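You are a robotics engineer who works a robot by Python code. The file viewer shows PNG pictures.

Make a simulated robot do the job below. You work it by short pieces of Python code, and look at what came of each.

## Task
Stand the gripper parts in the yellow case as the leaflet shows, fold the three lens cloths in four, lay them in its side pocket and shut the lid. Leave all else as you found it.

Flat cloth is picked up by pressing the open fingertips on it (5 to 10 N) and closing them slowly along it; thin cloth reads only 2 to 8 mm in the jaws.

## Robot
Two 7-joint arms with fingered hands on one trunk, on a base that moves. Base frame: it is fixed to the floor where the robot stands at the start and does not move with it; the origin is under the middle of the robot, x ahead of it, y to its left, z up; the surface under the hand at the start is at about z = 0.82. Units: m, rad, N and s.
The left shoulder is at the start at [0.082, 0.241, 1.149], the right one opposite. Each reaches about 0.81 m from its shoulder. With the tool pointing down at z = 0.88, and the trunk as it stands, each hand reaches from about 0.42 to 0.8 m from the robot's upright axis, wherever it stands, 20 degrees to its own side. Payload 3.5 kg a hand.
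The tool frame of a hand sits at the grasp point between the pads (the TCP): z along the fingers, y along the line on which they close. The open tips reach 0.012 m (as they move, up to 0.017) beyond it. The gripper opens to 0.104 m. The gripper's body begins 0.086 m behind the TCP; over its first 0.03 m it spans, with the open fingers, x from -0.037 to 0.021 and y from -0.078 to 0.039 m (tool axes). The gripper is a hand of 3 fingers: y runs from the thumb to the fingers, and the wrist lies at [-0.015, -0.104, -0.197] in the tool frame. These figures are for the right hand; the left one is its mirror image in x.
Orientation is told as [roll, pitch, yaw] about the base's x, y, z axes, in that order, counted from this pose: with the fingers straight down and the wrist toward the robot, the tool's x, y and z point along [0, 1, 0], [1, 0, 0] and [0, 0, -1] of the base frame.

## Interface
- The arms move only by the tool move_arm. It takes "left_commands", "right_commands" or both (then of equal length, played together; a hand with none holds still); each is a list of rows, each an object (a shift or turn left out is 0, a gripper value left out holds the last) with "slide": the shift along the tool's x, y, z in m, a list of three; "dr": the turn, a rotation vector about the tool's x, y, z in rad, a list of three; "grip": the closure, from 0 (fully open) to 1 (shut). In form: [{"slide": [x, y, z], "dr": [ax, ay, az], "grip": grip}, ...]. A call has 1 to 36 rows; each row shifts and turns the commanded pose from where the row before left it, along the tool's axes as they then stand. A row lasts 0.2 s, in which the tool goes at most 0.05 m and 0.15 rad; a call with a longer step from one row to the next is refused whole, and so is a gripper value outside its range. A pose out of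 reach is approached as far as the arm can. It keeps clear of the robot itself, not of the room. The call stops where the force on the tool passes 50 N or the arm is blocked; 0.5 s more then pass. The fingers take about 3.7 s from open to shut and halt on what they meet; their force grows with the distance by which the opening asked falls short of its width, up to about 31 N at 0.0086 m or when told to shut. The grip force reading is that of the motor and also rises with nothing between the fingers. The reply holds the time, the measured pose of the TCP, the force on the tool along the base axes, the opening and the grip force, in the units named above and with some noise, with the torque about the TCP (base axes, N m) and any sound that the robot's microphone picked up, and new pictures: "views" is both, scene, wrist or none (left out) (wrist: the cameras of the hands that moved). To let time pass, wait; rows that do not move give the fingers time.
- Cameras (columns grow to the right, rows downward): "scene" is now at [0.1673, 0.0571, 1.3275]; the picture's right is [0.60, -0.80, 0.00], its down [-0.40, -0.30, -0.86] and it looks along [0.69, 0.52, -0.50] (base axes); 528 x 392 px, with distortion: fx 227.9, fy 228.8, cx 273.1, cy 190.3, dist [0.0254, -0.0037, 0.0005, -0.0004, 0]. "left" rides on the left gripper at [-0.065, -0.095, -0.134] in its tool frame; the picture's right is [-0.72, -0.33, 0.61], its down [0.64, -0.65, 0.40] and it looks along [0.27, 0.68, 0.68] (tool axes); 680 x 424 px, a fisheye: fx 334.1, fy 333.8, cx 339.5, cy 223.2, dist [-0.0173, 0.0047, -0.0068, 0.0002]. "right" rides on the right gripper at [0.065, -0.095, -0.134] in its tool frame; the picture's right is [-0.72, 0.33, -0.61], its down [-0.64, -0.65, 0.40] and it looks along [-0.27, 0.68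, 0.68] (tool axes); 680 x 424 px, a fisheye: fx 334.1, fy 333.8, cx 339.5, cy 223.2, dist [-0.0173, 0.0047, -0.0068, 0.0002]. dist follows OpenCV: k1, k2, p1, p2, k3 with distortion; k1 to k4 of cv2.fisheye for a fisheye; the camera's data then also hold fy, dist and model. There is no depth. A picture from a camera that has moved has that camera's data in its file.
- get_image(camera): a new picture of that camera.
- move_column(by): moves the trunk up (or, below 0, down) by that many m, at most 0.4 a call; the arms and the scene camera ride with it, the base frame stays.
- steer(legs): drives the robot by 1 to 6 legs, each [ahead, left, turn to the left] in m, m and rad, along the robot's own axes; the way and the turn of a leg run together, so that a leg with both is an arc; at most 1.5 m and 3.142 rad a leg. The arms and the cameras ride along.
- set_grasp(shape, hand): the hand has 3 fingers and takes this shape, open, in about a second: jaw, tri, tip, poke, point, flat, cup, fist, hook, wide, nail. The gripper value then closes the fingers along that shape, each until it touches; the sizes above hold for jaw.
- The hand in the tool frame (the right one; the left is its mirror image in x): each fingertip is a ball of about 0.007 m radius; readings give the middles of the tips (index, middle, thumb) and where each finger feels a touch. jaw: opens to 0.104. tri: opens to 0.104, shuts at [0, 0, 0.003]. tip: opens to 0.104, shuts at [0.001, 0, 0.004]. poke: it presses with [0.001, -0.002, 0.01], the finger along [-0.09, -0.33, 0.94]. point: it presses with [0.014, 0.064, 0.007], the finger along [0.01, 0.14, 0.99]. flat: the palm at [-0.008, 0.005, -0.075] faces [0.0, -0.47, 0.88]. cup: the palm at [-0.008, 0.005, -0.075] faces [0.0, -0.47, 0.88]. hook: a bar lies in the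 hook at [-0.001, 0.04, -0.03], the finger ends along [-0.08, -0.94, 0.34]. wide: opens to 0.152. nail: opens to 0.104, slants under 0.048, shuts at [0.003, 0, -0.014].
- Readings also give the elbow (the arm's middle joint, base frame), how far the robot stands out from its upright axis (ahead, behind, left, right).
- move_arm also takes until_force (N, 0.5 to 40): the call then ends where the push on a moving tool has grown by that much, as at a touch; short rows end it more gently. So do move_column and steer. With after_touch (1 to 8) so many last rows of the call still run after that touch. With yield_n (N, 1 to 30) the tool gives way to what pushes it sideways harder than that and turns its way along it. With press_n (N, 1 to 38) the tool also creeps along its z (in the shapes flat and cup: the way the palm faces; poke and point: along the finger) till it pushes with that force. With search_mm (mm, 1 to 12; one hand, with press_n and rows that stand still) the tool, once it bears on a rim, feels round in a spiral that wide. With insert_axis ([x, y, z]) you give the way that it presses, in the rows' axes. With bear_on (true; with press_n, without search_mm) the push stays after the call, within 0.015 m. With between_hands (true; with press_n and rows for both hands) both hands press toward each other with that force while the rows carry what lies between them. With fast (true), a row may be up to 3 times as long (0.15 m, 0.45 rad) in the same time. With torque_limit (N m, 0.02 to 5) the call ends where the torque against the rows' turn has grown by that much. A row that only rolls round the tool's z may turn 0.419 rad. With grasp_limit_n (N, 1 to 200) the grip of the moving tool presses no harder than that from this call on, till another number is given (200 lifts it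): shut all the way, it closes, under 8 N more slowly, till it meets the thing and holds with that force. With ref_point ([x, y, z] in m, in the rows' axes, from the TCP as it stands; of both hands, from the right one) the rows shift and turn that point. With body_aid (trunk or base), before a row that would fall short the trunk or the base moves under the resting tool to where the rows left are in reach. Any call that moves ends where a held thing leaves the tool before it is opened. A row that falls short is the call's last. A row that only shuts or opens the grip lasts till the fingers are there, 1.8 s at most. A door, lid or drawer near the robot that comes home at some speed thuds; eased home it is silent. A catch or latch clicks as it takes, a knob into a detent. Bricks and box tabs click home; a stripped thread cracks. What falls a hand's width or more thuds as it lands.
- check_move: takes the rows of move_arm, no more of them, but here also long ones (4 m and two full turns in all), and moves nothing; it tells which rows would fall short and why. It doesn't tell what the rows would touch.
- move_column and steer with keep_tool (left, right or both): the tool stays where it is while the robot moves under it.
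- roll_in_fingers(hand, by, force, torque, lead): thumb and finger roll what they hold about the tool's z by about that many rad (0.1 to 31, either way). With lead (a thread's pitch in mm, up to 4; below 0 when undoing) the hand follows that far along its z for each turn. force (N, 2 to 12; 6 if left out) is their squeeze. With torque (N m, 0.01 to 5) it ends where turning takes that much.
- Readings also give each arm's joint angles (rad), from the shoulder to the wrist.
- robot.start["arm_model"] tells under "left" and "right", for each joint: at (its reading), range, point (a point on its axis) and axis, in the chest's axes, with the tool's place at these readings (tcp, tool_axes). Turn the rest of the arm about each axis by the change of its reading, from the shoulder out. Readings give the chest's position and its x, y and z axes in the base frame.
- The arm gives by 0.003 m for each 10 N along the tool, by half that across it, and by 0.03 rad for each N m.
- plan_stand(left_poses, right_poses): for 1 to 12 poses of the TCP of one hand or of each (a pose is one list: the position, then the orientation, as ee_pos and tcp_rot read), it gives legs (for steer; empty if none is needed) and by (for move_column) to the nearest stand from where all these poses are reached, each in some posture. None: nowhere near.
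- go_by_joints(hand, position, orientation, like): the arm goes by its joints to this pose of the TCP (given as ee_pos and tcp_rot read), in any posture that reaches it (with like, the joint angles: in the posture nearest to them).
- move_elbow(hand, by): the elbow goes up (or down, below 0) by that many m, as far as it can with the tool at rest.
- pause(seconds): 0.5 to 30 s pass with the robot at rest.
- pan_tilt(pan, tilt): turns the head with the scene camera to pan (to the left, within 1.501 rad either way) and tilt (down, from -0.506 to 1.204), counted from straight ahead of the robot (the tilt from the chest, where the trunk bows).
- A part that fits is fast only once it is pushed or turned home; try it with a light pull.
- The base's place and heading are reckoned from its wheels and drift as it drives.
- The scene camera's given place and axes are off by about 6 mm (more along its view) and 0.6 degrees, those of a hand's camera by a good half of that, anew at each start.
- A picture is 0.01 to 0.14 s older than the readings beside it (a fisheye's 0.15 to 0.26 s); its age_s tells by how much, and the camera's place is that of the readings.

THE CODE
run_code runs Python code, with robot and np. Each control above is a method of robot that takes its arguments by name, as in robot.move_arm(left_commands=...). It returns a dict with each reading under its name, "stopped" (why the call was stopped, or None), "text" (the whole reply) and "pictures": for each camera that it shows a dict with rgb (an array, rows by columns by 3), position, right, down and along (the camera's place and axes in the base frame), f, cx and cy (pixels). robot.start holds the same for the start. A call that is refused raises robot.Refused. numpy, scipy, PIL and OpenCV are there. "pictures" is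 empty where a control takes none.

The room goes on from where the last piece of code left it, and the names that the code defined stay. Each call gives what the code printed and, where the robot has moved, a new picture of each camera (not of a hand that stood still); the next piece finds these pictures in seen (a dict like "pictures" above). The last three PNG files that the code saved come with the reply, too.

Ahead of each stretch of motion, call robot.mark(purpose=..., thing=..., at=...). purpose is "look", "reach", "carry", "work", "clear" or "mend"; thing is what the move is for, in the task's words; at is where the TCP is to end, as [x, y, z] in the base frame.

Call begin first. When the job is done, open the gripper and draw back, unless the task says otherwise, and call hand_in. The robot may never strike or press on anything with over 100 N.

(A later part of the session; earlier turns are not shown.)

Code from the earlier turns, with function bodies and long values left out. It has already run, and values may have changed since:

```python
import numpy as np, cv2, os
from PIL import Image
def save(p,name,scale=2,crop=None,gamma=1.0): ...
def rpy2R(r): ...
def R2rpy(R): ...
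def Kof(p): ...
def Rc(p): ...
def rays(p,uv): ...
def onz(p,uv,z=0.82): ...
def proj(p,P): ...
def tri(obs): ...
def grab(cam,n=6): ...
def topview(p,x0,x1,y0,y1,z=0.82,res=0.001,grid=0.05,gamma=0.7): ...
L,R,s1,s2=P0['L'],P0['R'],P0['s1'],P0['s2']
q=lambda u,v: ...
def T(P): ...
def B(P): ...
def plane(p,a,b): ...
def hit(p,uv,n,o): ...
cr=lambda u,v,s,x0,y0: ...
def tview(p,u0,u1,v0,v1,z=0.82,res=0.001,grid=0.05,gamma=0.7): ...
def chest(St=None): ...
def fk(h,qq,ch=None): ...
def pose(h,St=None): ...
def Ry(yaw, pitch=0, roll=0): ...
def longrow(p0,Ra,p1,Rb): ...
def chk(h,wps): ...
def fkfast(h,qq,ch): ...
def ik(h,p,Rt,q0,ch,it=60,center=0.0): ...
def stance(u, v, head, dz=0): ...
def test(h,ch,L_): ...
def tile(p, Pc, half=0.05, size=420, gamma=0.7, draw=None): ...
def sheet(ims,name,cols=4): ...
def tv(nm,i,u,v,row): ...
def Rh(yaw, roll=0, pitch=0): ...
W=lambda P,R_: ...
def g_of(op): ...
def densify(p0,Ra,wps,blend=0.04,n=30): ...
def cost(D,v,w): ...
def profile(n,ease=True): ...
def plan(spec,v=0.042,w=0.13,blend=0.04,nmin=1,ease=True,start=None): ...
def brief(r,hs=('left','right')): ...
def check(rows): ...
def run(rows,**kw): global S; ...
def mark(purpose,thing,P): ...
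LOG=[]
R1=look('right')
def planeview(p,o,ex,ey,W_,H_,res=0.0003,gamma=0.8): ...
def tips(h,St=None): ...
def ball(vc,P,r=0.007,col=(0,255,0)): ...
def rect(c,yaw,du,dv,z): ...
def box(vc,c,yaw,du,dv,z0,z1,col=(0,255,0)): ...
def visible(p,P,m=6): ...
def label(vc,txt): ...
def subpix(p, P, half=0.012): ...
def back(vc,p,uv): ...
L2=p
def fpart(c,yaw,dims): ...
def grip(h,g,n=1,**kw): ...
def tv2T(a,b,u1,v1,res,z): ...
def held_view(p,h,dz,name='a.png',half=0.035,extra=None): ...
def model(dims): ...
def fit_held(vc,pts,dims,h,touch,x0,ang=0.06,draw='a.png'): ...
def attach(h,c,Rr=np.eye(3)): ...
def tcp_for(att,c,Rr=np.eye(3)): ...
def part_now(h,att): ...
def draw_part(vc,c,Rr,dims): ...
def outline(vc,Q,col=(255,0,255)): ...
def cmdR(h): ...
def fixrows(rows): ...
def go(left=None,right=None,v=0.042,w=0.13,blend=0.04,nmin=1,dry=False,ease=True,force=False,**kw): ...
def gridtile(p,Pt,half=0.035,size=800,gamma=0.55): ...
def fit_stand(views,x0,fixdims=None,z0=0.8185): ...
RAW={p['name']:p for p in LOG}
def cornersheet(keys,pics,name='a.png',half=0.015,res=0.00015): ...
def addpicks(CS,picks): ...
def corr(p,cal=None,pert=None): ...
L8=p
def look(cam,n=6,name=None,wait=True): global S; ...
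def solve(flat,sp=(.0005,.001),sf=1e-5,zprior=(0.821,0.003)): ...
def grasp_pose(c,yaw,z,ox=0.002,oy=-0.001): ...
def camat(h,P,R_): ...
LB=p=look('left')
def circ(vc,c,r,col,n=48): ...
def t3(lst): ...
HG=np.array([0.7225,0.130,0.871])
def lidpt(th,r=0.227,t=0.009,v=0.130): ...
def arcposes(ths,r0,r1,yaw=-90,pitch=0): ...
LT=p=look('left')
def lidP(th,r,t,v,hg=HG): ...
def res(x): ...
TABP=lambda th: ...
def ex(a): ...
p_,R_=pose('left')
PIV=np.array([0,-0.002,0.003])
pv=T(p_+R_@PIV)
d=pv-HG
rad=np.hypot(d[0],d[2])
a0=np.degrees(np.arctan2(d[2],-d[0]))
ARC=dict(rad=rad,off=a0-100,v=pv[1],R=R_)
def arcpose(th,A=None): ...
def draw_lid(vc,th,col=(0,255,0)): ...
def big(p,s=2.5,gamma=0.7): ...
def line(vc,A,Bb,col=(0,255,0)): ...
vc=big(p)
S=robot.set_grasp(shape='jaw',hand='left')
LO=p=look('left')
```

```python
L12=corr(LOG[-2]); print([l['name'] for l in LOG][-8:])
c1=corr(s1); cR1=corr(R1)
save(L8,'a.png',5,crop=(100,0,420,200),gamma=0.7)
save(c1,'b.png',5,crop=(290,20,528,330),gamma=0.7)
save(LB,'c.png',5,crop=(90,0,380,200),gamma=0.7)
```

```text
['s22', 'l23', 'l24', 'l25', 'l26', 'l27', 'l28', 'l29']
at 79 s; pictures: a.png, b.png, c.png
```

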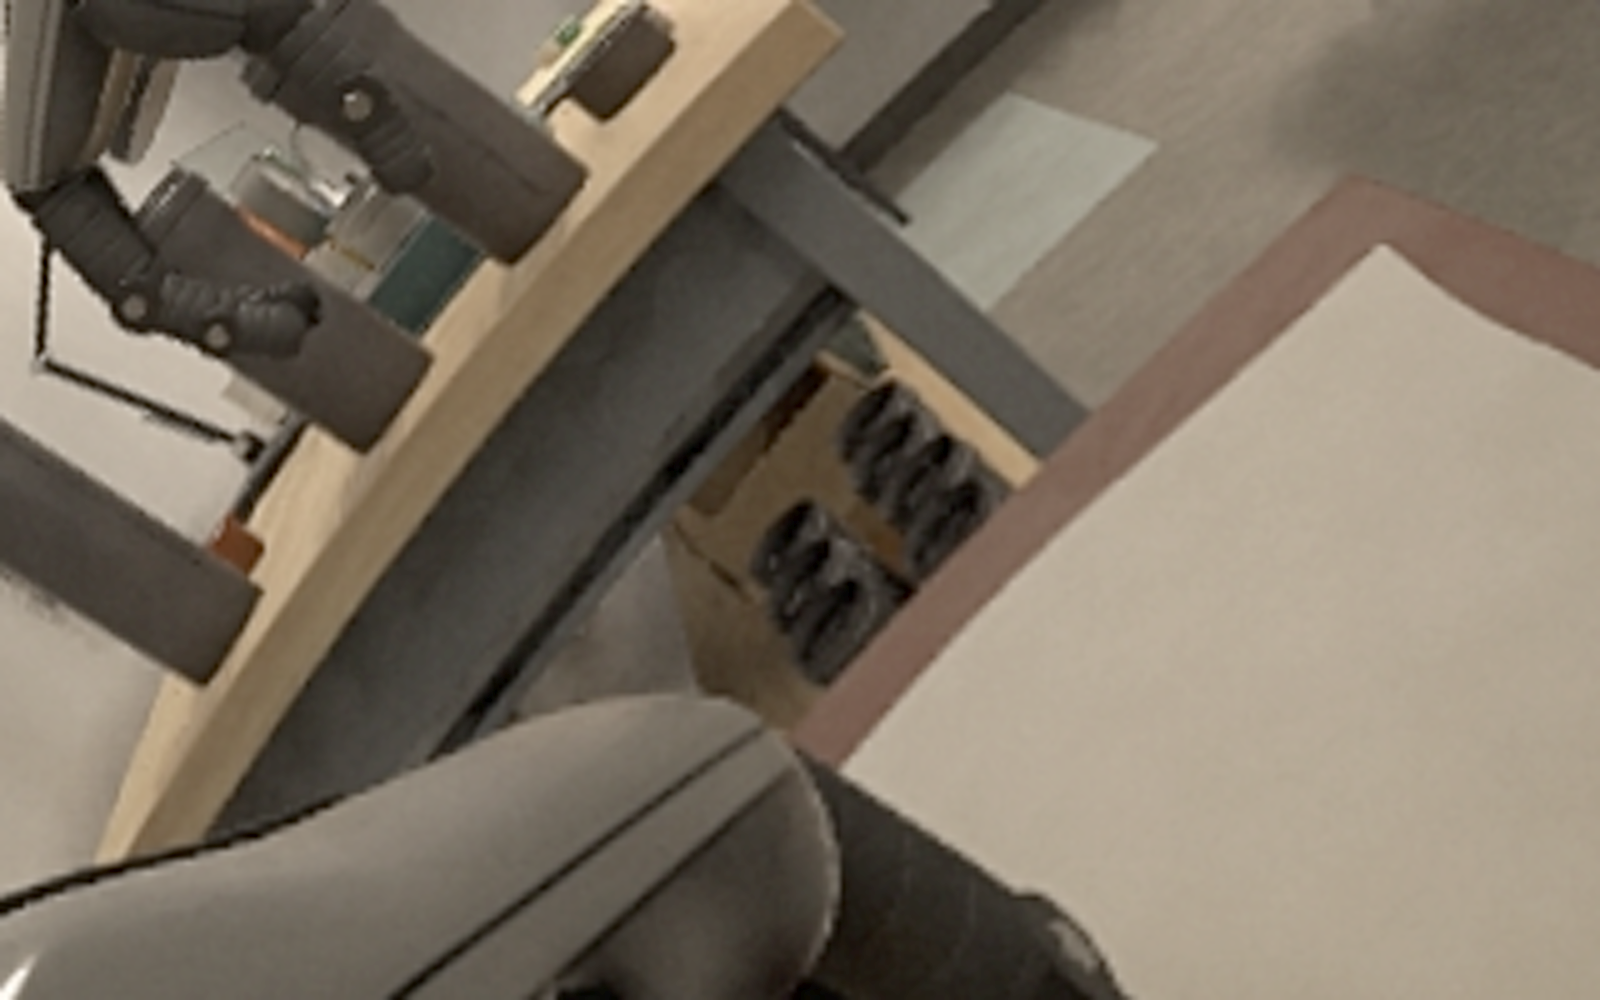

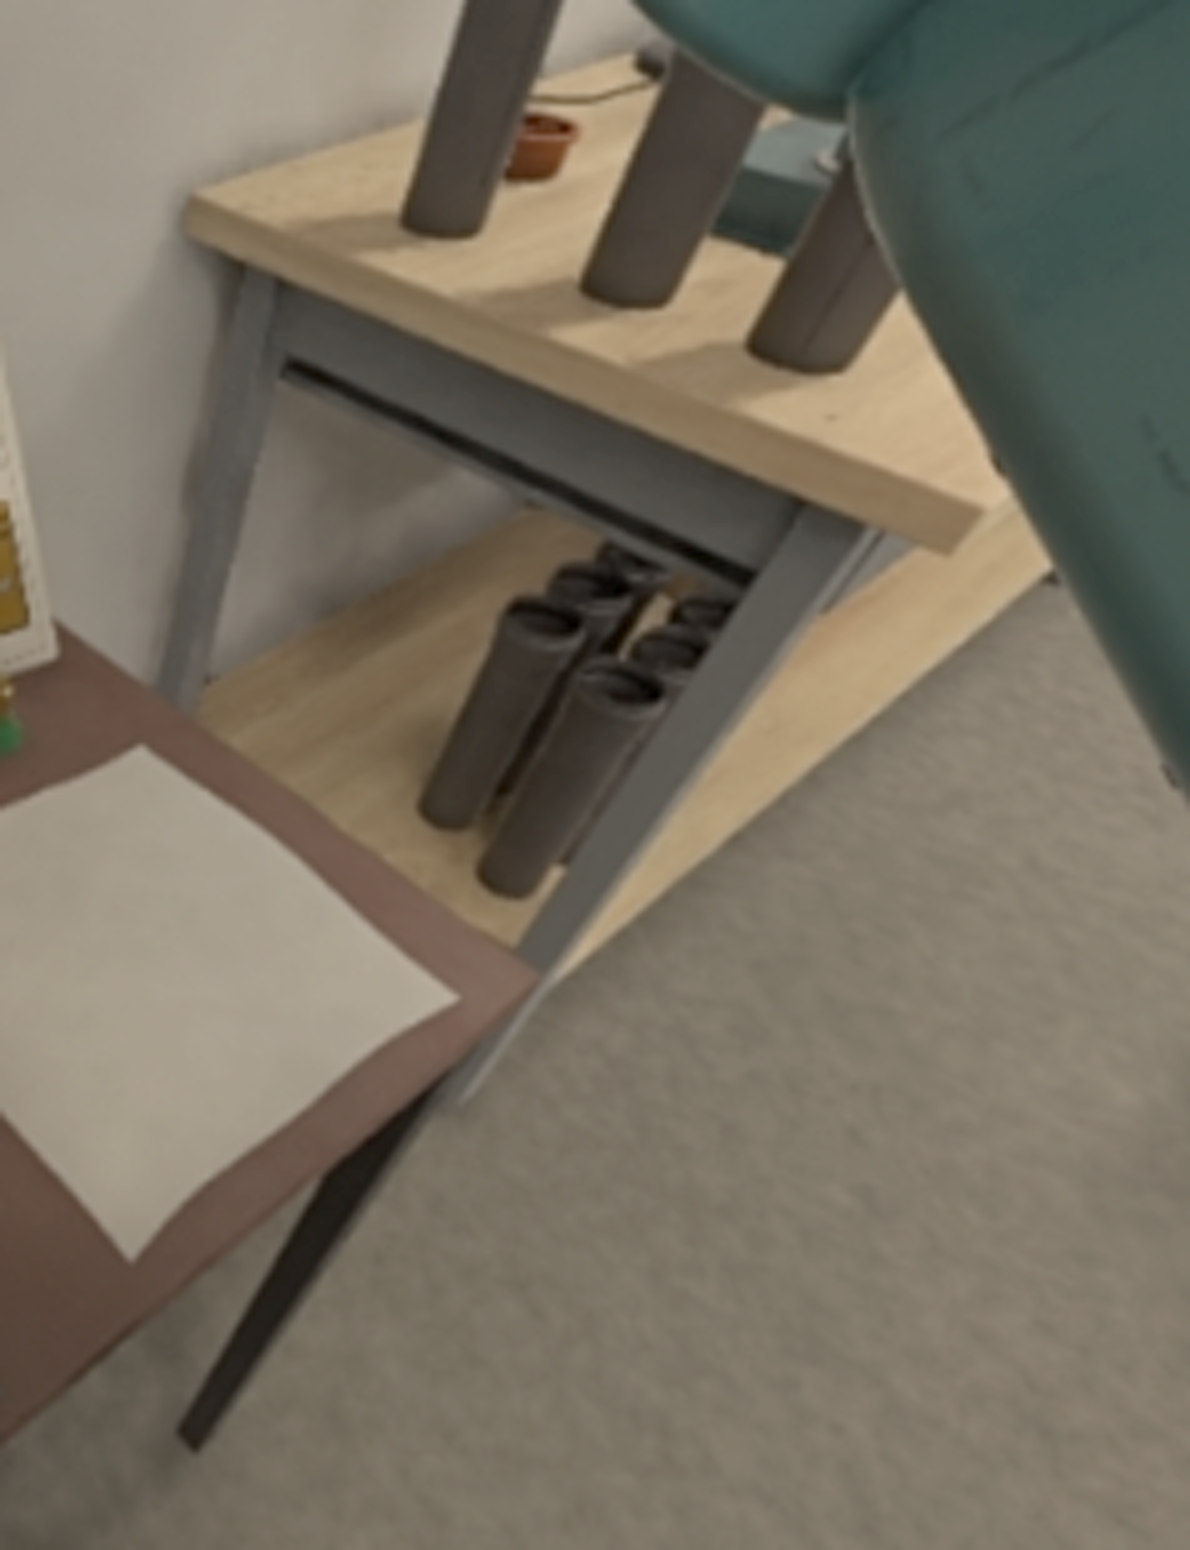

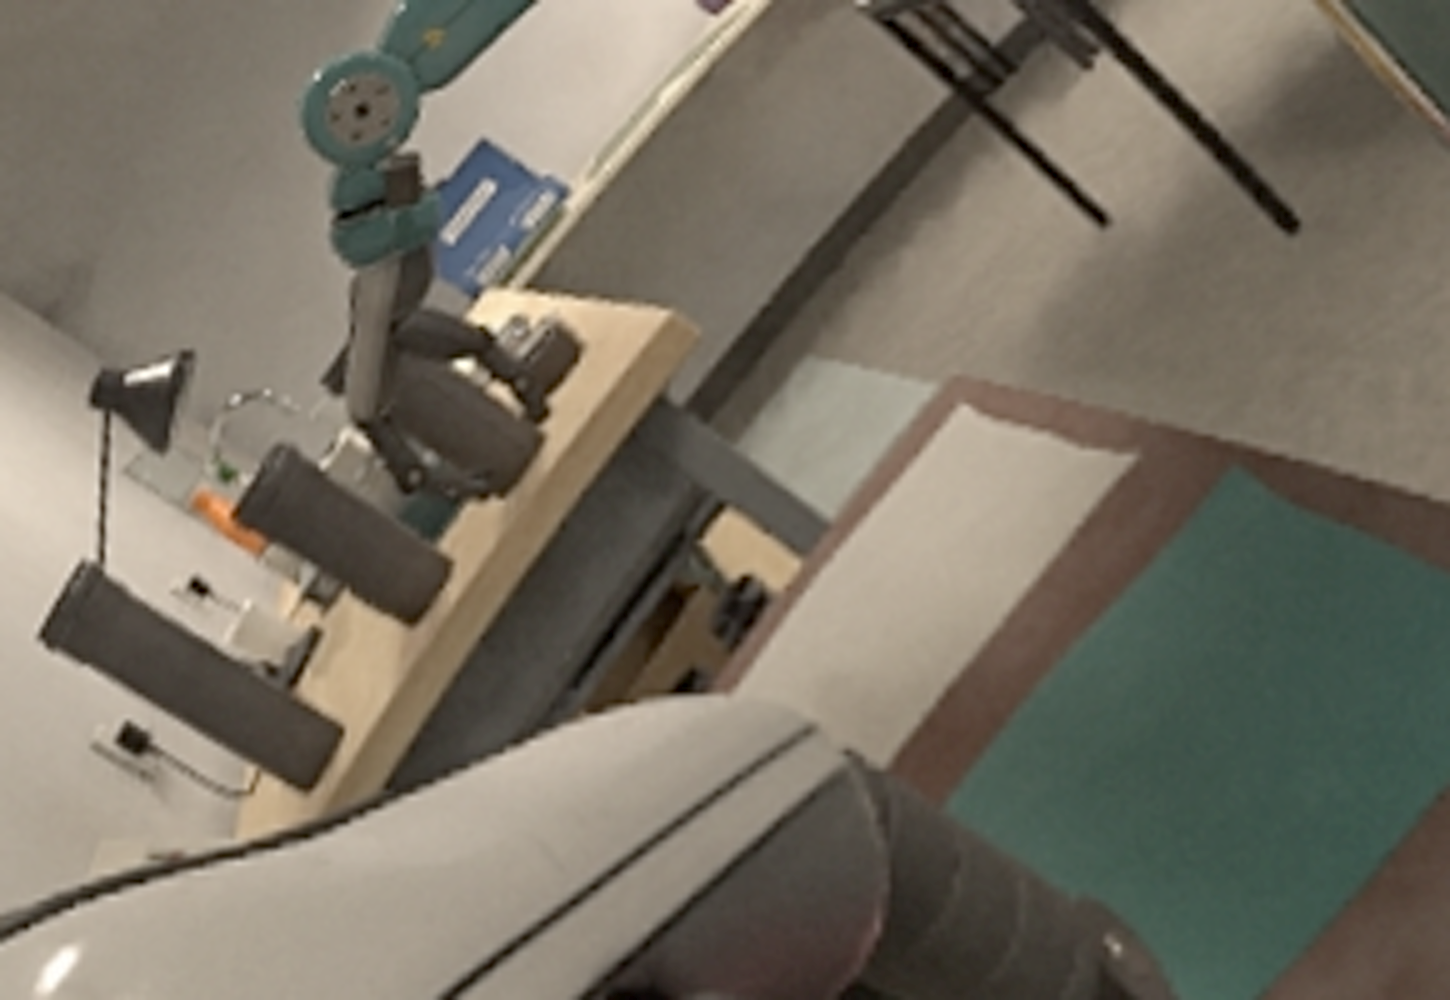

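```python
a_=lambda u,v:(corr(L8),cr(u,v,5,100,0)); b_=lambda u,v:(c1,cr(u,v,5,290,20)); c_=lambda u,v:(LB,cr(u,v,5,90,0))
print('bench top corner',t3([a_(797,0),b_(985,510),c_(672,312)]))
print('bench corner underside',t3([a_(845,37),b_(948,555),c_(700,335)]))
print('pipe1 foot',t3([a_(225,640),b_(443,222),c_(318,762)]))
print('pipe2 foot',t3([a_(385,405),b_(625,290),c_(425,595)]))
print('pipe3 foot',t3([a_(540,215),b_(795,355),c_(515,460)]))
print('pipe1 top',T(hit(LB,cr(65,600,5,90,0),B([0,1,0]),B([0,-1.08,0]))))
print('leg top',t3([a_(745,150),b_(835,510),c_(655,415)]))
print('bench leg foot',T(onz(*b_(455,1100),0)),'table leg foot',T(onz(*b_(190,1440),0)))
print('back corner',T(onz(*b_(188,197),0.88)))
print('table left leg',T(onz(LB,q(1470,835),0)))
for z in(.4,.5,.6): print('bin',T(onz(cR1,q(600,640),z)),T(onz(cR1,q(610,752),z)))
```

```text
bench top corner (array([ 0.2651, -1.0315,  0.8906]), [0.004, 0.0021, 0.0058])
bench corner underside (array([ 0.2647, -1.0286,  0.8585]), [0.0043, 0.0023, 0.0055])
pipe1 foot (array([ 0.7706, -1.1534,  0.8942]), [0.0045, 0.0012, 0.0049])
pipe2 foot (array([ 0.5859, -1.1418,  0.8982]), [0.006, 0.0019, 0.0058])
pipe3 foot (array([ 0.4414, -1.127 ,  0.9024]), [0.0037, 0.0018, 0.0031])
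pipe1 top [ 0.7474 -1.08    1.1814]
leg top (array([ 0.3408, -1.0513,  0.8454]), [0.0079, 0.0027, 0.0103])
bench leg foot [ 0.3251 -1.084   0.    ] table leg foot [ 0.2453 -0.5235  0.    ]
back corner [ 0.9824 -1.0439  0.88  ]
table left leg [0.2496 0.3604 0.    ]
bin [ 0.7218 -0.7046  0.4   ] [ 0.6155 -0.7482  0.4   ]
bin [ 0.6702 -0.6781  0.5   ] [ 0.5784 -0.7158  0.5   ]
bin [ 0.6187 -0.6516  0.6   ] [ 0.5413 -0.6834  0.6   ]
at 79 s; pictures: none, as the robot has not moved
```

```python
print(S['left_fingertips'],S['left_mean force'])
F0=np.array(S['left_mean force'])
ft=np.array(S['left_fingertips']); FB=ft[:2].mean(0)
def pushpose(th,yaw,gap=0.0,r=0.195,v=0.03):
    R_=Rh(yaw); return (B(lidP(th,r,0.034+0.0075+gap,v))-R_@FB,R_)
A=[pushpose(t,-22-(75-t)*0.2) for t in np.arange(73,49,-4)]
pre=pushpose(75,-22,0.012)
mark('work','lid, lowered to get at the parts behind it',T(pushpose(12,-35)[0]))
print(chk('left',[(pre[0]+[0,0,.07],pre[1]),pre]+A+[pushpose(t,-22-(75-t)*0.2) for t in np.arange(44,10,-8)])['text'][:300])
go(left=dict(wps=[(pre[0]+B([0.008,0,.07]),pre[1]),pre]),v=0.035)
go(left=dict(wps=A),v=0.012,blend=0.006)
p=look('left'); print(T(np.array(S['left_mean force'])-F0),S.get('left_touch'))
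vc=big(p); draw_lid(vc,49); outline(vc,rect([.6165,.128],0,.213,.425,.871),(255,0,255)); sheet([vc],'a.png',1)
```

```text
[[-0.0057, 0.0372, 0.004], [0.0114, 0.0372, 0.0041], [0.0002, -0.0366, 0.0027]] [0.36, 0.19, 0.41]
every row is in reach
left fingertips at the last pose, as now bent (base frame): [[0.484, 0.228, 0.952], [0.488, 0.245, 0.952], [0.412, 0.249, 0.953]]
check(8 rows): every row is in reach
t 81.1 stopped: None
left T [0.6873 0.0408 1.0767] rpy [  0.    0.1 -21.7] F [-0.1, 0.1, 0.4] op 0.0603 gf 0.0 q [ 2.18  0.9  -1.81  1.55  1.44 -1.18  0.71]
  > left joints allow a turn about the tool's z of: [1.396, -1.92]
check(9 rows): every row is in reach
t 83.2 stopped: None
left T [0.6045 0.0448 1.0562] rpy [  0.   -0.1 -26.1] F [0.4, 0.1, 0.1] op 0.0603 gf 0.0 q [ 2.24  1.06 -1.83  1.95  1.37 -1.21  0.88]
  > left joints allow a turn about the tool's z of: [2.269, -2.618]
[-0.0907  0.0164 -0.31  ] None
at 84 s; pictures: scene, left, a.png
```

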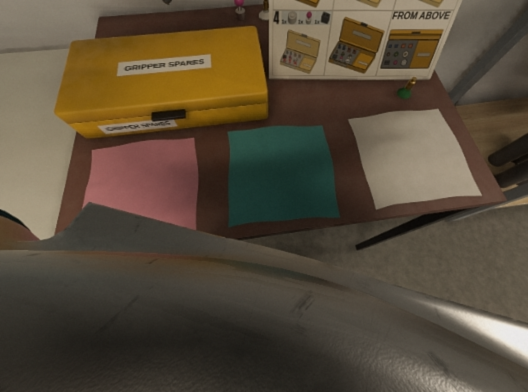

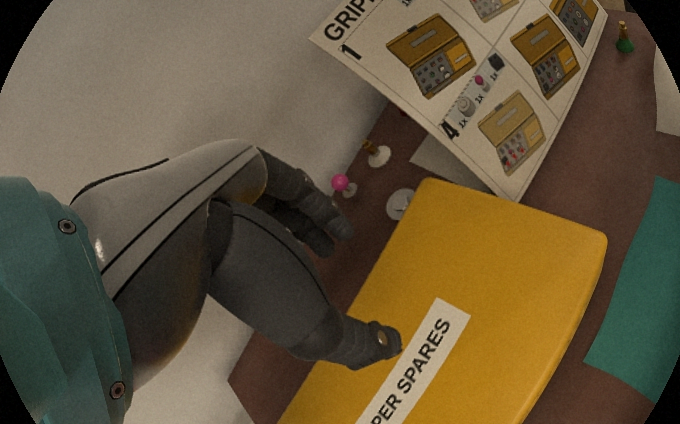

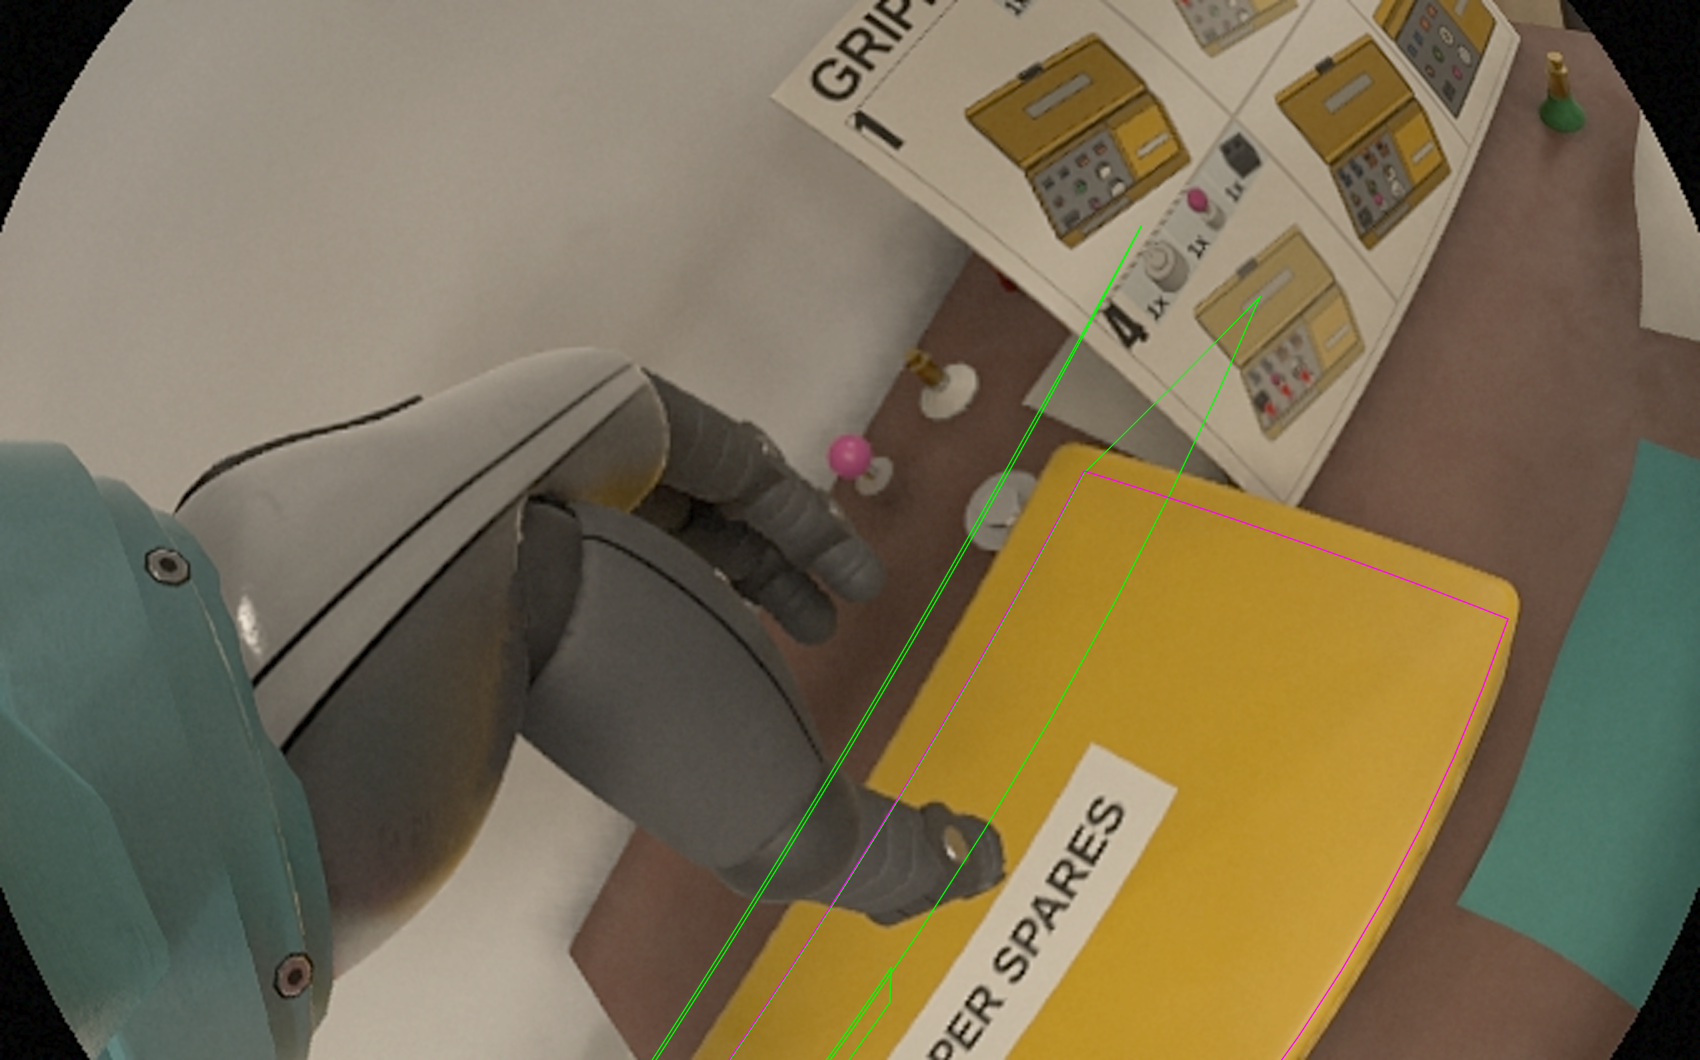

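```python
print([l for l in S['text'].split('\n') if 'sound' in l or 'thud' in l or 'click' in l], [k for k in S if 'sound' in k])
LC=p; sc=look('scene')
PB={'silver':[.772,-.055,.85],'mag':[.886,-.052,.85],'white':[.884,-.128,.845],'red':[.882,-.226,.845]}
TP={k:[tile(pp,B(P),0.045,480,0.55) for pp in(LO,LC)] for k,P in PB.items()}
sheet([label(dict(t,rgb=t['rgb'].copy()),k) for i in range(2) for k in PB for t in [TP[k][i]]],'a.png',4)
sheet([tile(L2,B([.535,-.44,.845]),0.04,600,0.55),tile(LO,B([.885,-.37,.845]),0.05,600,0.45),tile(LC,B([.70,-.16,.94]),0.05,600,0.6)],'b.png',3)
```

```text
['heard: click'] []
at 84 s; pictures: a.png, b.png
```

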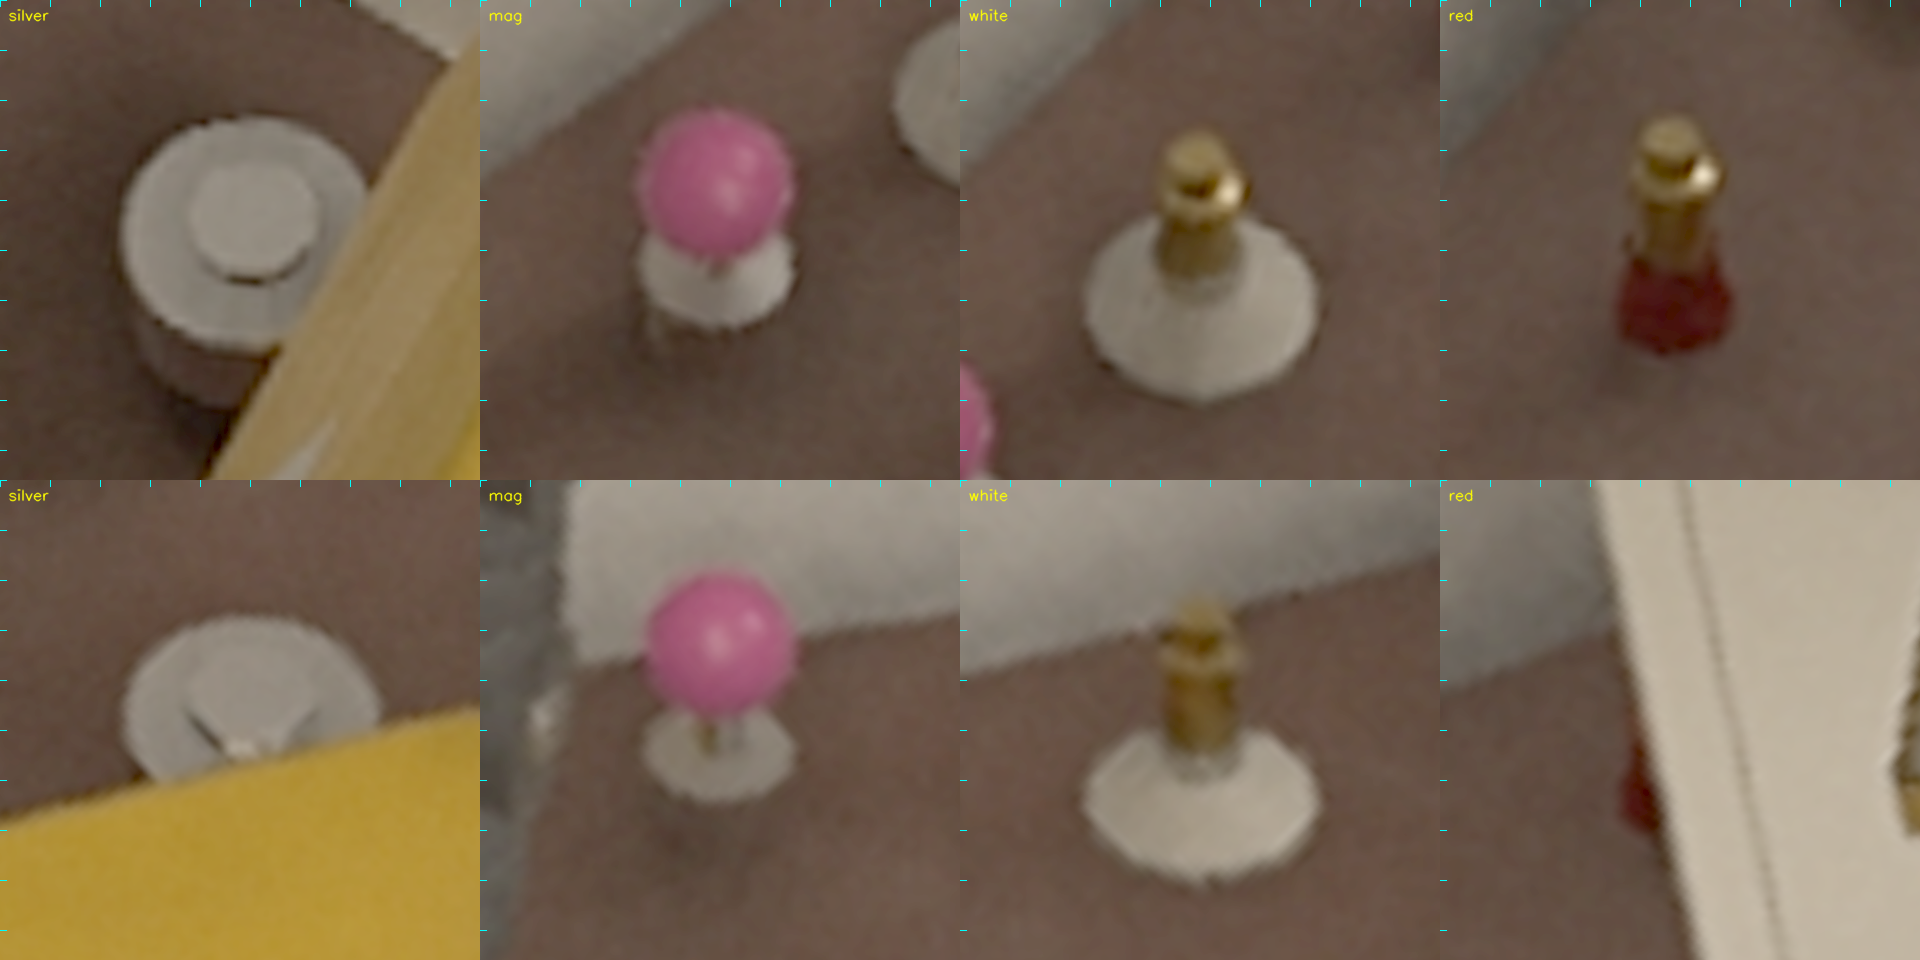

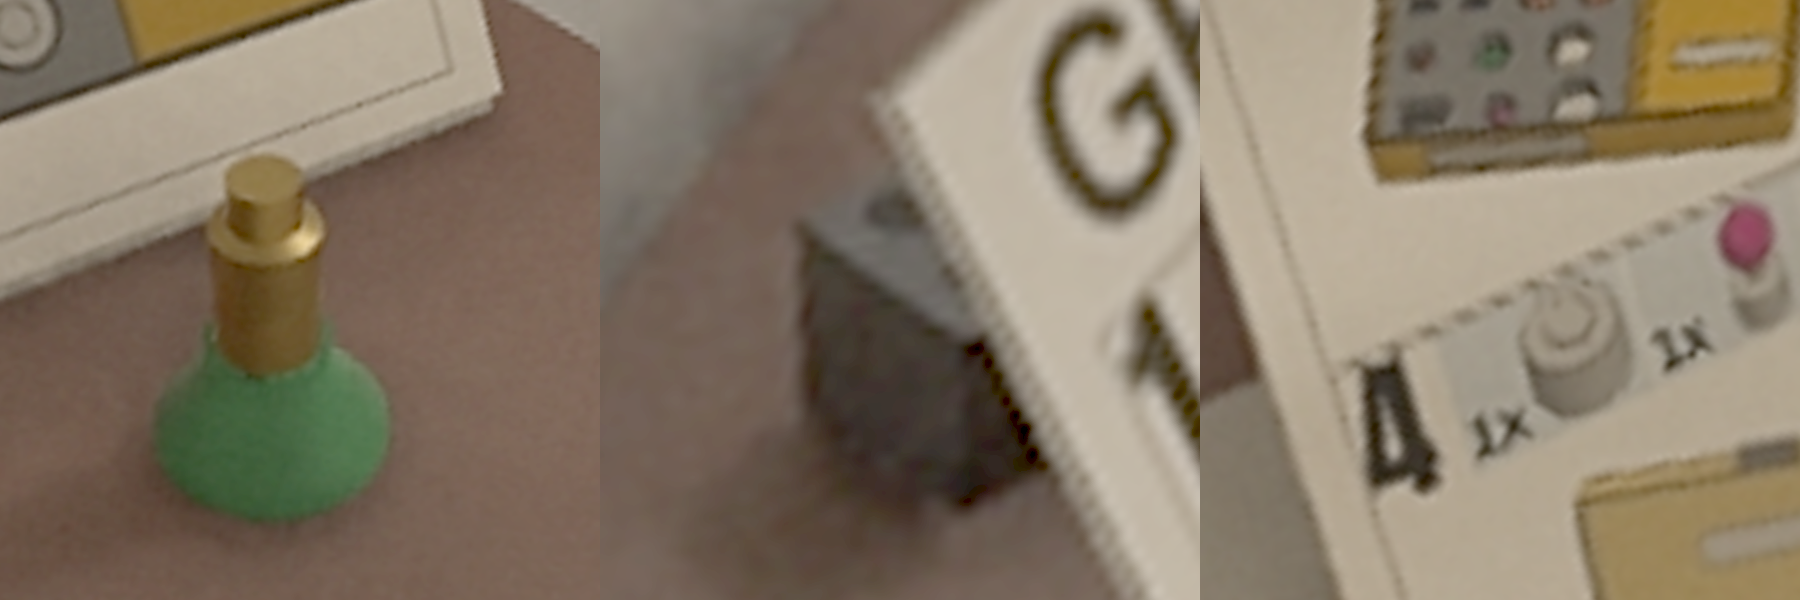

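```python
print('silver rim',t3([(TP['silver'][0],(247,232)),(TP['silver'][1],(252,232))]),'boss',t3([(TP['silver'][0],(253,217)),(TP['silver'][1],(252,205))]))
print('mag ball',t3([(TP['mag'][0],(236,186)),(TP['mag'][1],(240,163))]),'base top',t3([(TP['mag'][0],(237,268)),(TP['mag'][1],(239,270))]))
print('white base',t3([(TP['white'][0],(242,306)),(TP['white'][1],(242,322))]),'top',t3([(TP['white'][0],(238,156)),(TP['white'][1],(240,133))]))
print('red base',T(onz(TP['red'][0],(234,310),0.821)),'top',T(onz(TP['red'][0],(231,138),0.877)))
tg=tile(L2,B([.535,-.44,.845]),0.04,600,0.55); tk=tile(LO,B([.885,-.37,.845]),0.05,600,0.45)
print('green',T(onz(tg,(272,428),0.821)),[T(onz(tg,(266,180),z)) for z in(.872,.876,.88)],[T(onz(tg,(267,232),z)) for z in(.864,.868)])
print('black base',[T(onz(tk,uv,0.82)) for uv in((205,420),(365,508),(445,465))],'top',[T(onz(tk,uv,0.865)) for uv in((197,220),(372,342))])
# leaflet corners from the settled views
print('leaflet tl',t3([(LC,q(770,96)),(LO,q(1400,103)),(LT,q(771,326))]))
print('leaflet br',t3([(LC,q(1520,38)),(LT,q(995,38)),(corr(RAW['l2']),(555.5,33))]))
print('leaflet tr',t3([(LT,q(685,74)),(c1,cr(1062,52,7,130,40))]))
print('foot corner',T(onz(LO,q(1408,408),0.823)),T(onz(LC,q(1023,404),0.823)),'gusset',T(onz(LO,q(1473,327),0.823)))
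print('table back',T(onz(LO,q(885,958),0.82)),T(onz(LO,q(1401,45),0.82)))
print('orange top',T(onz(LO,q(1433,36),0.876)))
```

```text
silver rim (array([ 0.7713, -0.0568,  0.8518]), [0.0005, 0.0005]) boss (array([ 0.7696, -0.0561,  0.8612]), [0.0008, 0.0008])
mag ball (array([ 0.8867, -0.052 ,  0.8675]), [0.0003, 0.0003]) base top (array([ 0.8855, -0.0513,  0.8425]), [0.0006, 0.0006])
white base (array([ 0.8833, -0.128 ,  0.8249]), [0.0003, 0.0003]) top (array([ 0.8845, -0.1282,  0.8695]), [0.0001, 0.0001])
red base [ 0.8848 -0.2287  0.821 ] top [ 0.8808 -0.2209  0.877 ]
green [ 0.5367 -0.4363  0.821 ] [array([ 0.5312, -0.4316,  0.872 ]), array([ 0.5272, -0.4285,  0.876 ]), array([ 0.5233, -0.4253,  0.88  ])] [array([ 0.5311, -0.4315,  0.864 ]), array([ 0.5274, -0.4286,  0.868 ])]
black base [array([ 0.8991, -0.362 ,  0.82  ]), array([ 0.8655, -0.3521,  0.82  ]), array([ 0.8573, -0.3673,  0.82  ])] top [array([ 0.8988, -0.3598,  0.865 ]), array([ 0.8608, -0.3424,  0.865 ])]
leaflet tl (array([ 0.7826, -0.1268,  1.0836]), [0.0009, 0.0006, 0.0005])
leaflet br (array([ 0.5696, -0.5166,  0.8269]), [0.0004, 0.0004, 0.0001])
leaflet tr (array([ 0.716 , -0.5387,  1.0835]), [0.0006, 0.0006])
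foot corner [ 0.821 -0.134  0.823] [ 0.8222 -0.1328  0.823 ] gusset [ 0.7969 -0.2141  0.823 ]
table back [0.9403 0.3655 0.82  ] [ 0.9424 -0.542   0.82  ]
orange top [ 0.8838 -0.483   0.876 ]
at 84 s; pictures: none, as the robot has not moved
```

```python
LTL,LTR,LBR=np.array([.7826,-.1268,1.0836]),np.array([.716,-.5387,1.0835]),np.array([.5696,-.5166,.8269]); LBL=LTL+LBR-LTR; print(LBL)
def d_rect(P,o,e1,e2):
    l1,l2=np.linalg.norm(e1),np.linalg.norm(e2); a=np.clip((P-o)@e1/l1**2,0,1); b=np.clip((P-o)@e2/l2**2,0,1)
    return np.linalg.norm(P-o-a[:,None]*e1-b[:,None]*e2,axis=1)
def d_box(P,lo,hi): return np.linalg.norm(np.maximum(np.maximum(np.array(lo)-P,P-np.array(hi)),0),axis=1)
_ex=(LBR-LBL)/np.linalg.norm(LBR-LBL); _n=np.array([-_ex[1],_ex[0],0])
GUS=np.array([LBL+_ex*s+_n*a*(1-b)*0.19+(LTL-LBL)*b for s in(.085,.335) for a in np.linspace(0,1,14) for b in np.linspace(0,.9,16)])
OBST={'leaflet':lambda P:d_rect(P,LBL,LBR-LBL,LTL-LBL),'gusset':lambda P:np.linalg.norm(P[:,None]-GUS[None],axis=2).min(1),
      'case':lambda P:d_box(P,[.51,-.085,.82],[.725,.343,.906]),'wall':lambda P:0.955-P[:,0],'table':lambda P:d_box(P,[.228,-.538,.75],[.942,.365,.82]),
      'bench':lambda P:np.minimum(d_box(P,[.26,-2,0],[.96,-1.03,.9]),d_box(P,[.39,-2,0],[.96,-1.085,1.2]))}
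def spheres(h,p,R_,pts=None):
    sx=1 if h=='left' else -1
    L_=[('finger',[.003,.02,-.02],.014),('finger',[.003,.028,-.05],.016),('thumb',[0,-.03,-.02],.012),('thumb',[-.003,-.045,-.05],.02),('palm',[.006,.015,-.085],.026),('palm',[.006,-.02,-.10],.028),('palm',[.006,-.05,-.10],.03),
        ('flange',[.0145,-.06,-.135],.042),('flange',[.0145,-.085,-.17],.04),('wrist',[.015,-.104,-.197],.052),('cam',[-.068,-.103,-.142],.027),('cam',[-.04,-.09,-.15],.02)]
    nm=[l[0] for l in L_]; P=np.array([l[1] for l in L_])*[sx,1,1]@R_.T+p; r=[l[2] for l in L_]
    if pts is not None:
        ex_=[pts[5]+(pts[4]-pts[5])*t for t in(.2,.4,.6,.8,1)]+[pts[3]]+[pts[3]+(pts[2]-pts[3])*t for t in(.3,.6,1)]
        nm+=['forearm']*5+['elbow']+['upper']*3; P=np.r_[P,ex_]; r+=[.045]*5+[.058]+[.052]*3
    return nm,T(P),np.array(r)
def clear(h,p,R_,pts=None,skip=()):
    nm,P,r=spheres(h,p,R_,pts); best=(9,)
    for k,f in OBST.items():
        if k in skip: continue
        d=f(P)-r
        if k=='table': d[:4]+=0.02
        i=d.argmin()
        if d[i]<best[0]: best=(round(float(d[i]),3),nm[i],k)
    return best
def evalpose(h,P,R_,ch,q0):
    qq,err,mg,pts=ik(h,B(P),R_,q0,ch,center=0.3); return qq,err,mg,clear(h,B(P),R_,pts)
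q0=S['left_joint angles']
for st in((0.025,0.0,-60),(0.03,0.05,-68),(0.025,0.07,-60)):
    ch=stance(*st); print(st,'shoulder',T(fkfast('left',q0,ch)[2][1]).round(3))
    for nm,P,R_ in(('silver',[.771,-.0565,.846],Rh(-90)),('silver-75',[.771,-.0565,.846],Rh(-75)),('mag',[.886,-.052,.87],Rh(-30)),('white',[.884,-.128,.853],Rh(-25,-25)),('white v',[.884,-.128,.853],Rh(-50)),('red',[.885,-.2285,.853],Rh(-5,-50)),('red2',[.885,-.2285,.853],Rh(-15,-45)),('red p',[.885,-.2285,.853],Rh(-60,0,-28)),('stage',[.52,-.17,.86],Rh(-70)),('stage r',[.5,-.3,.853],Rh(-40,-50))):
        qq,err,mg,cl=evalpose('left',P,R_,ch,q0); print('  %-9s err %.3f mg %.2f'%(nm,err,mg),qq.round(2),cl)
```

```text
[ 0.6362 -0.1047  0.827 ]
(0.025, 0.0, -60) shoulder [0.275 0.048 1.149]
  silver    err 0.000 mg 0.33 [ 1.99  1.54 -2.23  1.12  2.45 -0.93 -1.33] (0.023, 'thumb', 'case')
  silver-75 err 0.000 mg 0.34 [ 2.07  1.66 -2.23  1.31  2.16 -0.76 -0.9 ] (0.011, 'thumb', 'case')
  mag       err 0.000 mg 0.37 [ 1.97  1.43 -2.19  1.01  1.76 -0.61  0.09] (0.027, 'palm', 'wall')
  white     err 0.000 mg 0.27 [ 1.5   1.22 -1.83  0.61  2.59 -0.66 -0.32] (0.014, 'palm', 'wall')
  white v   err 0.000 mg 0.53 [ 1.65  1.17 -1.97  0.64  2.33 -0.69 -0.63] (0.013, 'cam', 'leaflet')
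  red       err 0.000 mg 0.68 [ 0.99  1.11 -0.98  0.75  2.18 -0.34  0.25] (0.023, 'finger', 'wall')
  red2      err 0.000 mg 0.26 [ 1.24  0.95 -1.22  0.3   2.51 -0.67 -0.23] (0.013, 'palm', 'wall')
  red p     err 0.000 mg 0.22 [ 1.61  1.04 -2.35  0.65  0.81  0.53  1.22] (0.019, 'cam', 'leaflet')
  stage     err 0.000 mg 0.12 [ 1.93  1.66 -2.14  2.39  0.8  -0.83  0.83] (0.025, 'thumb', 'case')
  stage r   err 0.000 mg 0.41 [ 1.29  1.38 -1.74  2.07 -0.15 -0.31  2.59] (0.015, 'wrist', 'case')
(0.03, 0.05, -68) shoulder [0.284 0.063 1.149]
  silver    err 0.000 mg 0.30 [ 2.15  1.72 -2.27  1.19  2.25 -0.94 -1.2 ] (0.023, 'thumb', 'case')
  silver-75 err 0.000 mg 0.35 [ 2.19  1.84 -2.22  1.37  1.94 -0.82 -0.76] (0.011, 'thumb', 'case')
  mag       err 0.000 mg 0.34 [ 2.09  1.59 -2.23  1.08  1.59 -0.66  0.21] (0.027, 'palm', 'wall')
  white     err 0.000 mg 0.18 [ 1.6   1.37 -2.03  0.72  2.69 -0.57 -0.29] (0.014, 'palm', 'wall')
  white v   err 0.000 mg 0.43 [ 1.76  1.31 -2.13  0.73  2.35 -0.63 -0.56] (0.013, 'cam', 'leaflet')
  red       err 0.000 mg 0.21 [ 1.64  1.21 -2.35  0.82  0.91  0.26  2.27] (0.023, 'finger', 'wall')
  red2      err 0.000 mg 0.21 [ 1.15  1.14 -1.29  0.49  2.65 -0.54 -0.17] (0.013, 'palm', 'wall')
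  red p     err 0.000 mg 0.22 [ 1.63  1.18 -2.34  0.73  0.87  0.47  1.15] (0.019, 'cam', 'leaflet')
  stage     err 0.000 mg 0.12 [ 1.96  1.74 -2.15  2.39  0.77 -0.87  0.89] (0.025, 'thumb', 'case')
  stage r   err 0.000 mg 0.23 [ 1.4   1.44 -1.88  2.07 -0.26 -0.37  2.77] (0.015, 'wrist', 'case')
(0.025, 0.07, -60) shoulder [0.275 0.118 1.149]
  silver    err 0.000 mg 0.40 [ 1.83  1.38 -2.1   1.08  2.47 -0.85 -1.23] (0.023, 'thumb', 'case')
  silver-75 err 0.000 mg 0.43 [ 1.91  1.47 -2.14  1.28  2.19 -0.66 -0.79] (0.011, 'thumb', 'case')
  mag       err 0.000 mg 0.46 [ 1.85  1.26 -2.11  0.93  1.73 -0.61  0.23] (0.027, 'palm', 'wall')
  white     err 0.000 mg 0.35 [ 1.47  1.   -1.74  0.39  2.49 -0.7  -0.24] (0.014, 'palm', 'wall')
  white v   err 0.001 mg 0.21 [ 1.54  0.87 -1.77  0.25  2.28 -0.81 -0.67] (0.013, 'cam', 'leaflet')
  red       err 0.000 mg 0.41 [ 1.2   0.87 -1.08  0.45  2.14 -0.39  0.2 ] (0.023, 'finger', 'wall')
  red2      err 0.024 mg 0.30 [ 1.25  0.83 -1.04  0.33  2.18 -0.6  -0.05] (0.013, 'palm', 'wall')
  red p     err 0.002 mg 0.18 [ 1.44  0.77 -2.22  0.21  0.59  0.59  1.53] (0.019, 'cam', 'leaflet')
  stage     err 0.000 mg 0.27 [ 1.89  1.37 -2.09  2.24  0.79 -0.84  1.02] (0.025, 'thumb', 'case')
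  stage r   err 0.000 mg 0.60 [ 1.27  1.17 -1.61  1.91  0.16 -0.36  2.32] (0.015, 'wrist', 'case')
at 84 s; pictures: none, as the robot has not moved
```

```python
qr=S['right_joint angles']
for st in((0.0,0.05,25),(-0.02,0.08,20)):
    ch=stance(*st); print(st,'shoulder',T(fkfast('right',qr,ch)[2][1]).round(3))
    for nm,P,R_ in(('green',[.537,-.4365,.853],Rh(0)),('s1',[.55,-.145,.853],Rh(10)),('s2',[.54,-.22,.853],Rh(10)),('s3',[.53,-.30,.853],Rh(10)),('s4',[.47,-.37,.853],Rh(0)),('s5',[.46,-.245,.853],Rh(20)),('s6',[.45,.055,.853],Rh(30)),
        ('or',[.675,.2,.88],Rh(0)),('white',[.6156,.159,.865],Rh(25)),('green',[.6154,.24,.865],Rh(30)),('red',[.6154,.308,.865],Rh(30)),('silver',[.552,.15,.865],Rh(30)),('black',[.552,.296,.865],Rh(0)),('black90',[.552,.296,.865],Rh(90))):
        qq,err,mg,cl=evalpose('right',P,R_,ch,qr); print('  %-9s err %.3f mg %.2f'%(nm,err,mg),qq.round(2))
```

```text
(0.0, 0.05, 25) shoulder [ 0.177 -0.133  1.149]
  green     err 0.013 mg 0.00 [ 1.49  2.09 -1.8   1.73 -1.58  0.46 -3.  ]
  s1        err 0.000 mg 0.23 [ 1.58  1.63 -1.8   2.29 -2.48  0.96 -1.89]
  s2        err 0.000 mg 0.27 [ 1.6   1.87 -1.84  2.24 -2.36  0.77 -2.16]
  s3        err 0.000 mg 0.41 [ 1.62  2.05 -1.86  2.11 -2.09  0.61 -2.57]
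  s4        err 0.000 mg 0.26 [ 1.6   2.31 -1.89  2.14 -2.05  0.55 -2.63]
  s5        err 0.000 mg 0.13 [ 1.59  2.18 -1.92  2.38 -2.23  0.6  -2.57]
  s6        err 0.000 mg 0.04 [ 1.53  1.01 -1.79  2.47 -2.61  1.36 -1.6 ]
  or        err 0.000 mg 0.62 [ 1.67  0.33 -1.69  1.21 -2.24  1.29 -1.68]
  white     err 0.000 mg 0.56 [ 1.64  0.65 -1.71  1.68 -2.3   1.11 -1.88]
  green     err 0.000 mg 0.63 [ 1.64  0.4  -1.7   1.42 -2.24  1.06 -1.99]
  red       err 0.000 mg 0.56 [ 1.63  0.15 -1.69  1.1  -2.18  1.03 -2.06]
  silver    err 0.000 mg 0.48 [ 1.62  0.72 -1.72  1.95 -2.38  1.19 -1.8 ]
  black     err 0.000 mg 0.46 [ 1.62  0.06 -1.69  1.27 -2.3   1.5  -1.4 ]
  black90   err 0.151 mg 0.00 [ 1.52  0.29 -1.47  1.15 -1.57  0.9  -3.  ]
(-0.02, 0.08, 20) shoulder [ 0.141 -0.117  1.149]
  green     err 0.049 mg 0.00 [ 1.79  1.92 -1.92  1.55 -1.57  0.61 -3.  ]
  s1        err 0.000 mg 0.38 [ 1.58  1.52 -1.76  2.14 -2.37  0.9  -2.03]
  s2        err 0.000 mg 0.43 [ 1.59  1.72 -1.78  2.08 -2.24  0.73 -2.29]
  s3        err 0.000 mg 0.32 [ 1.58  1.87 -1.79  1.95 -1.95  0.59 -2.69]
  s4        err 0.000 mg 0.30 [ 1.58  2.11 -1.84  2.   -1.95  0.55 -2.7 ]
  s5        err 0.000 mg 0.27 [ 1.56  2.01 -1.84  2.24 -2.09  0.58 -2.67]
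  s6        err 0.000 mg 0.13 [ 1.55  1.02 -1.77  2.38 -2.56  1.23 -1.74]
  or        err 0.000 mg 0.64 [ 1.66  0.24 -1.68  1.05 -2.21  1.2  -1.8 ]
  white     err 0.000 mg 0.62 [ 1.64  0.58 -1.71  1.56 -2.24  1.03 -2.01]
  green     err 0.000 mg 0.68 [ 1.64  0.33 -1.69  1.3  -2.18  0.99 -2.12]
  red       err 0.000 mg 0.48 [ 1.62  0.08 -1.68  0.98 -2.12  0.96 -2.2 ]
  silver    err 0.000 mg 0.53 [ 1.63  0.67 -1.71  1.85 -2.33  1.1  -1.92]
  black     err 0.000 mg 0.42 [ 1.62  0.02 -1.69  1.21 -2.3   1.43 -1.49]
  black90   err 0.211 mg 0.00 [ 1.48  0.17 -1.34  0.96 -1.57  1.   -3.  ]
at 84 s; pictures: none, as the robot has not moved
```

```python
vt=tile(LB,np.array([0.05,0.02,0.82]),0.24,1200,0.75)
sheet([label(dict(vt,rgb=vt['rgb'].copy()),'')],'a.png',1)
```

```text
at 84 s; pictures: a.png
```

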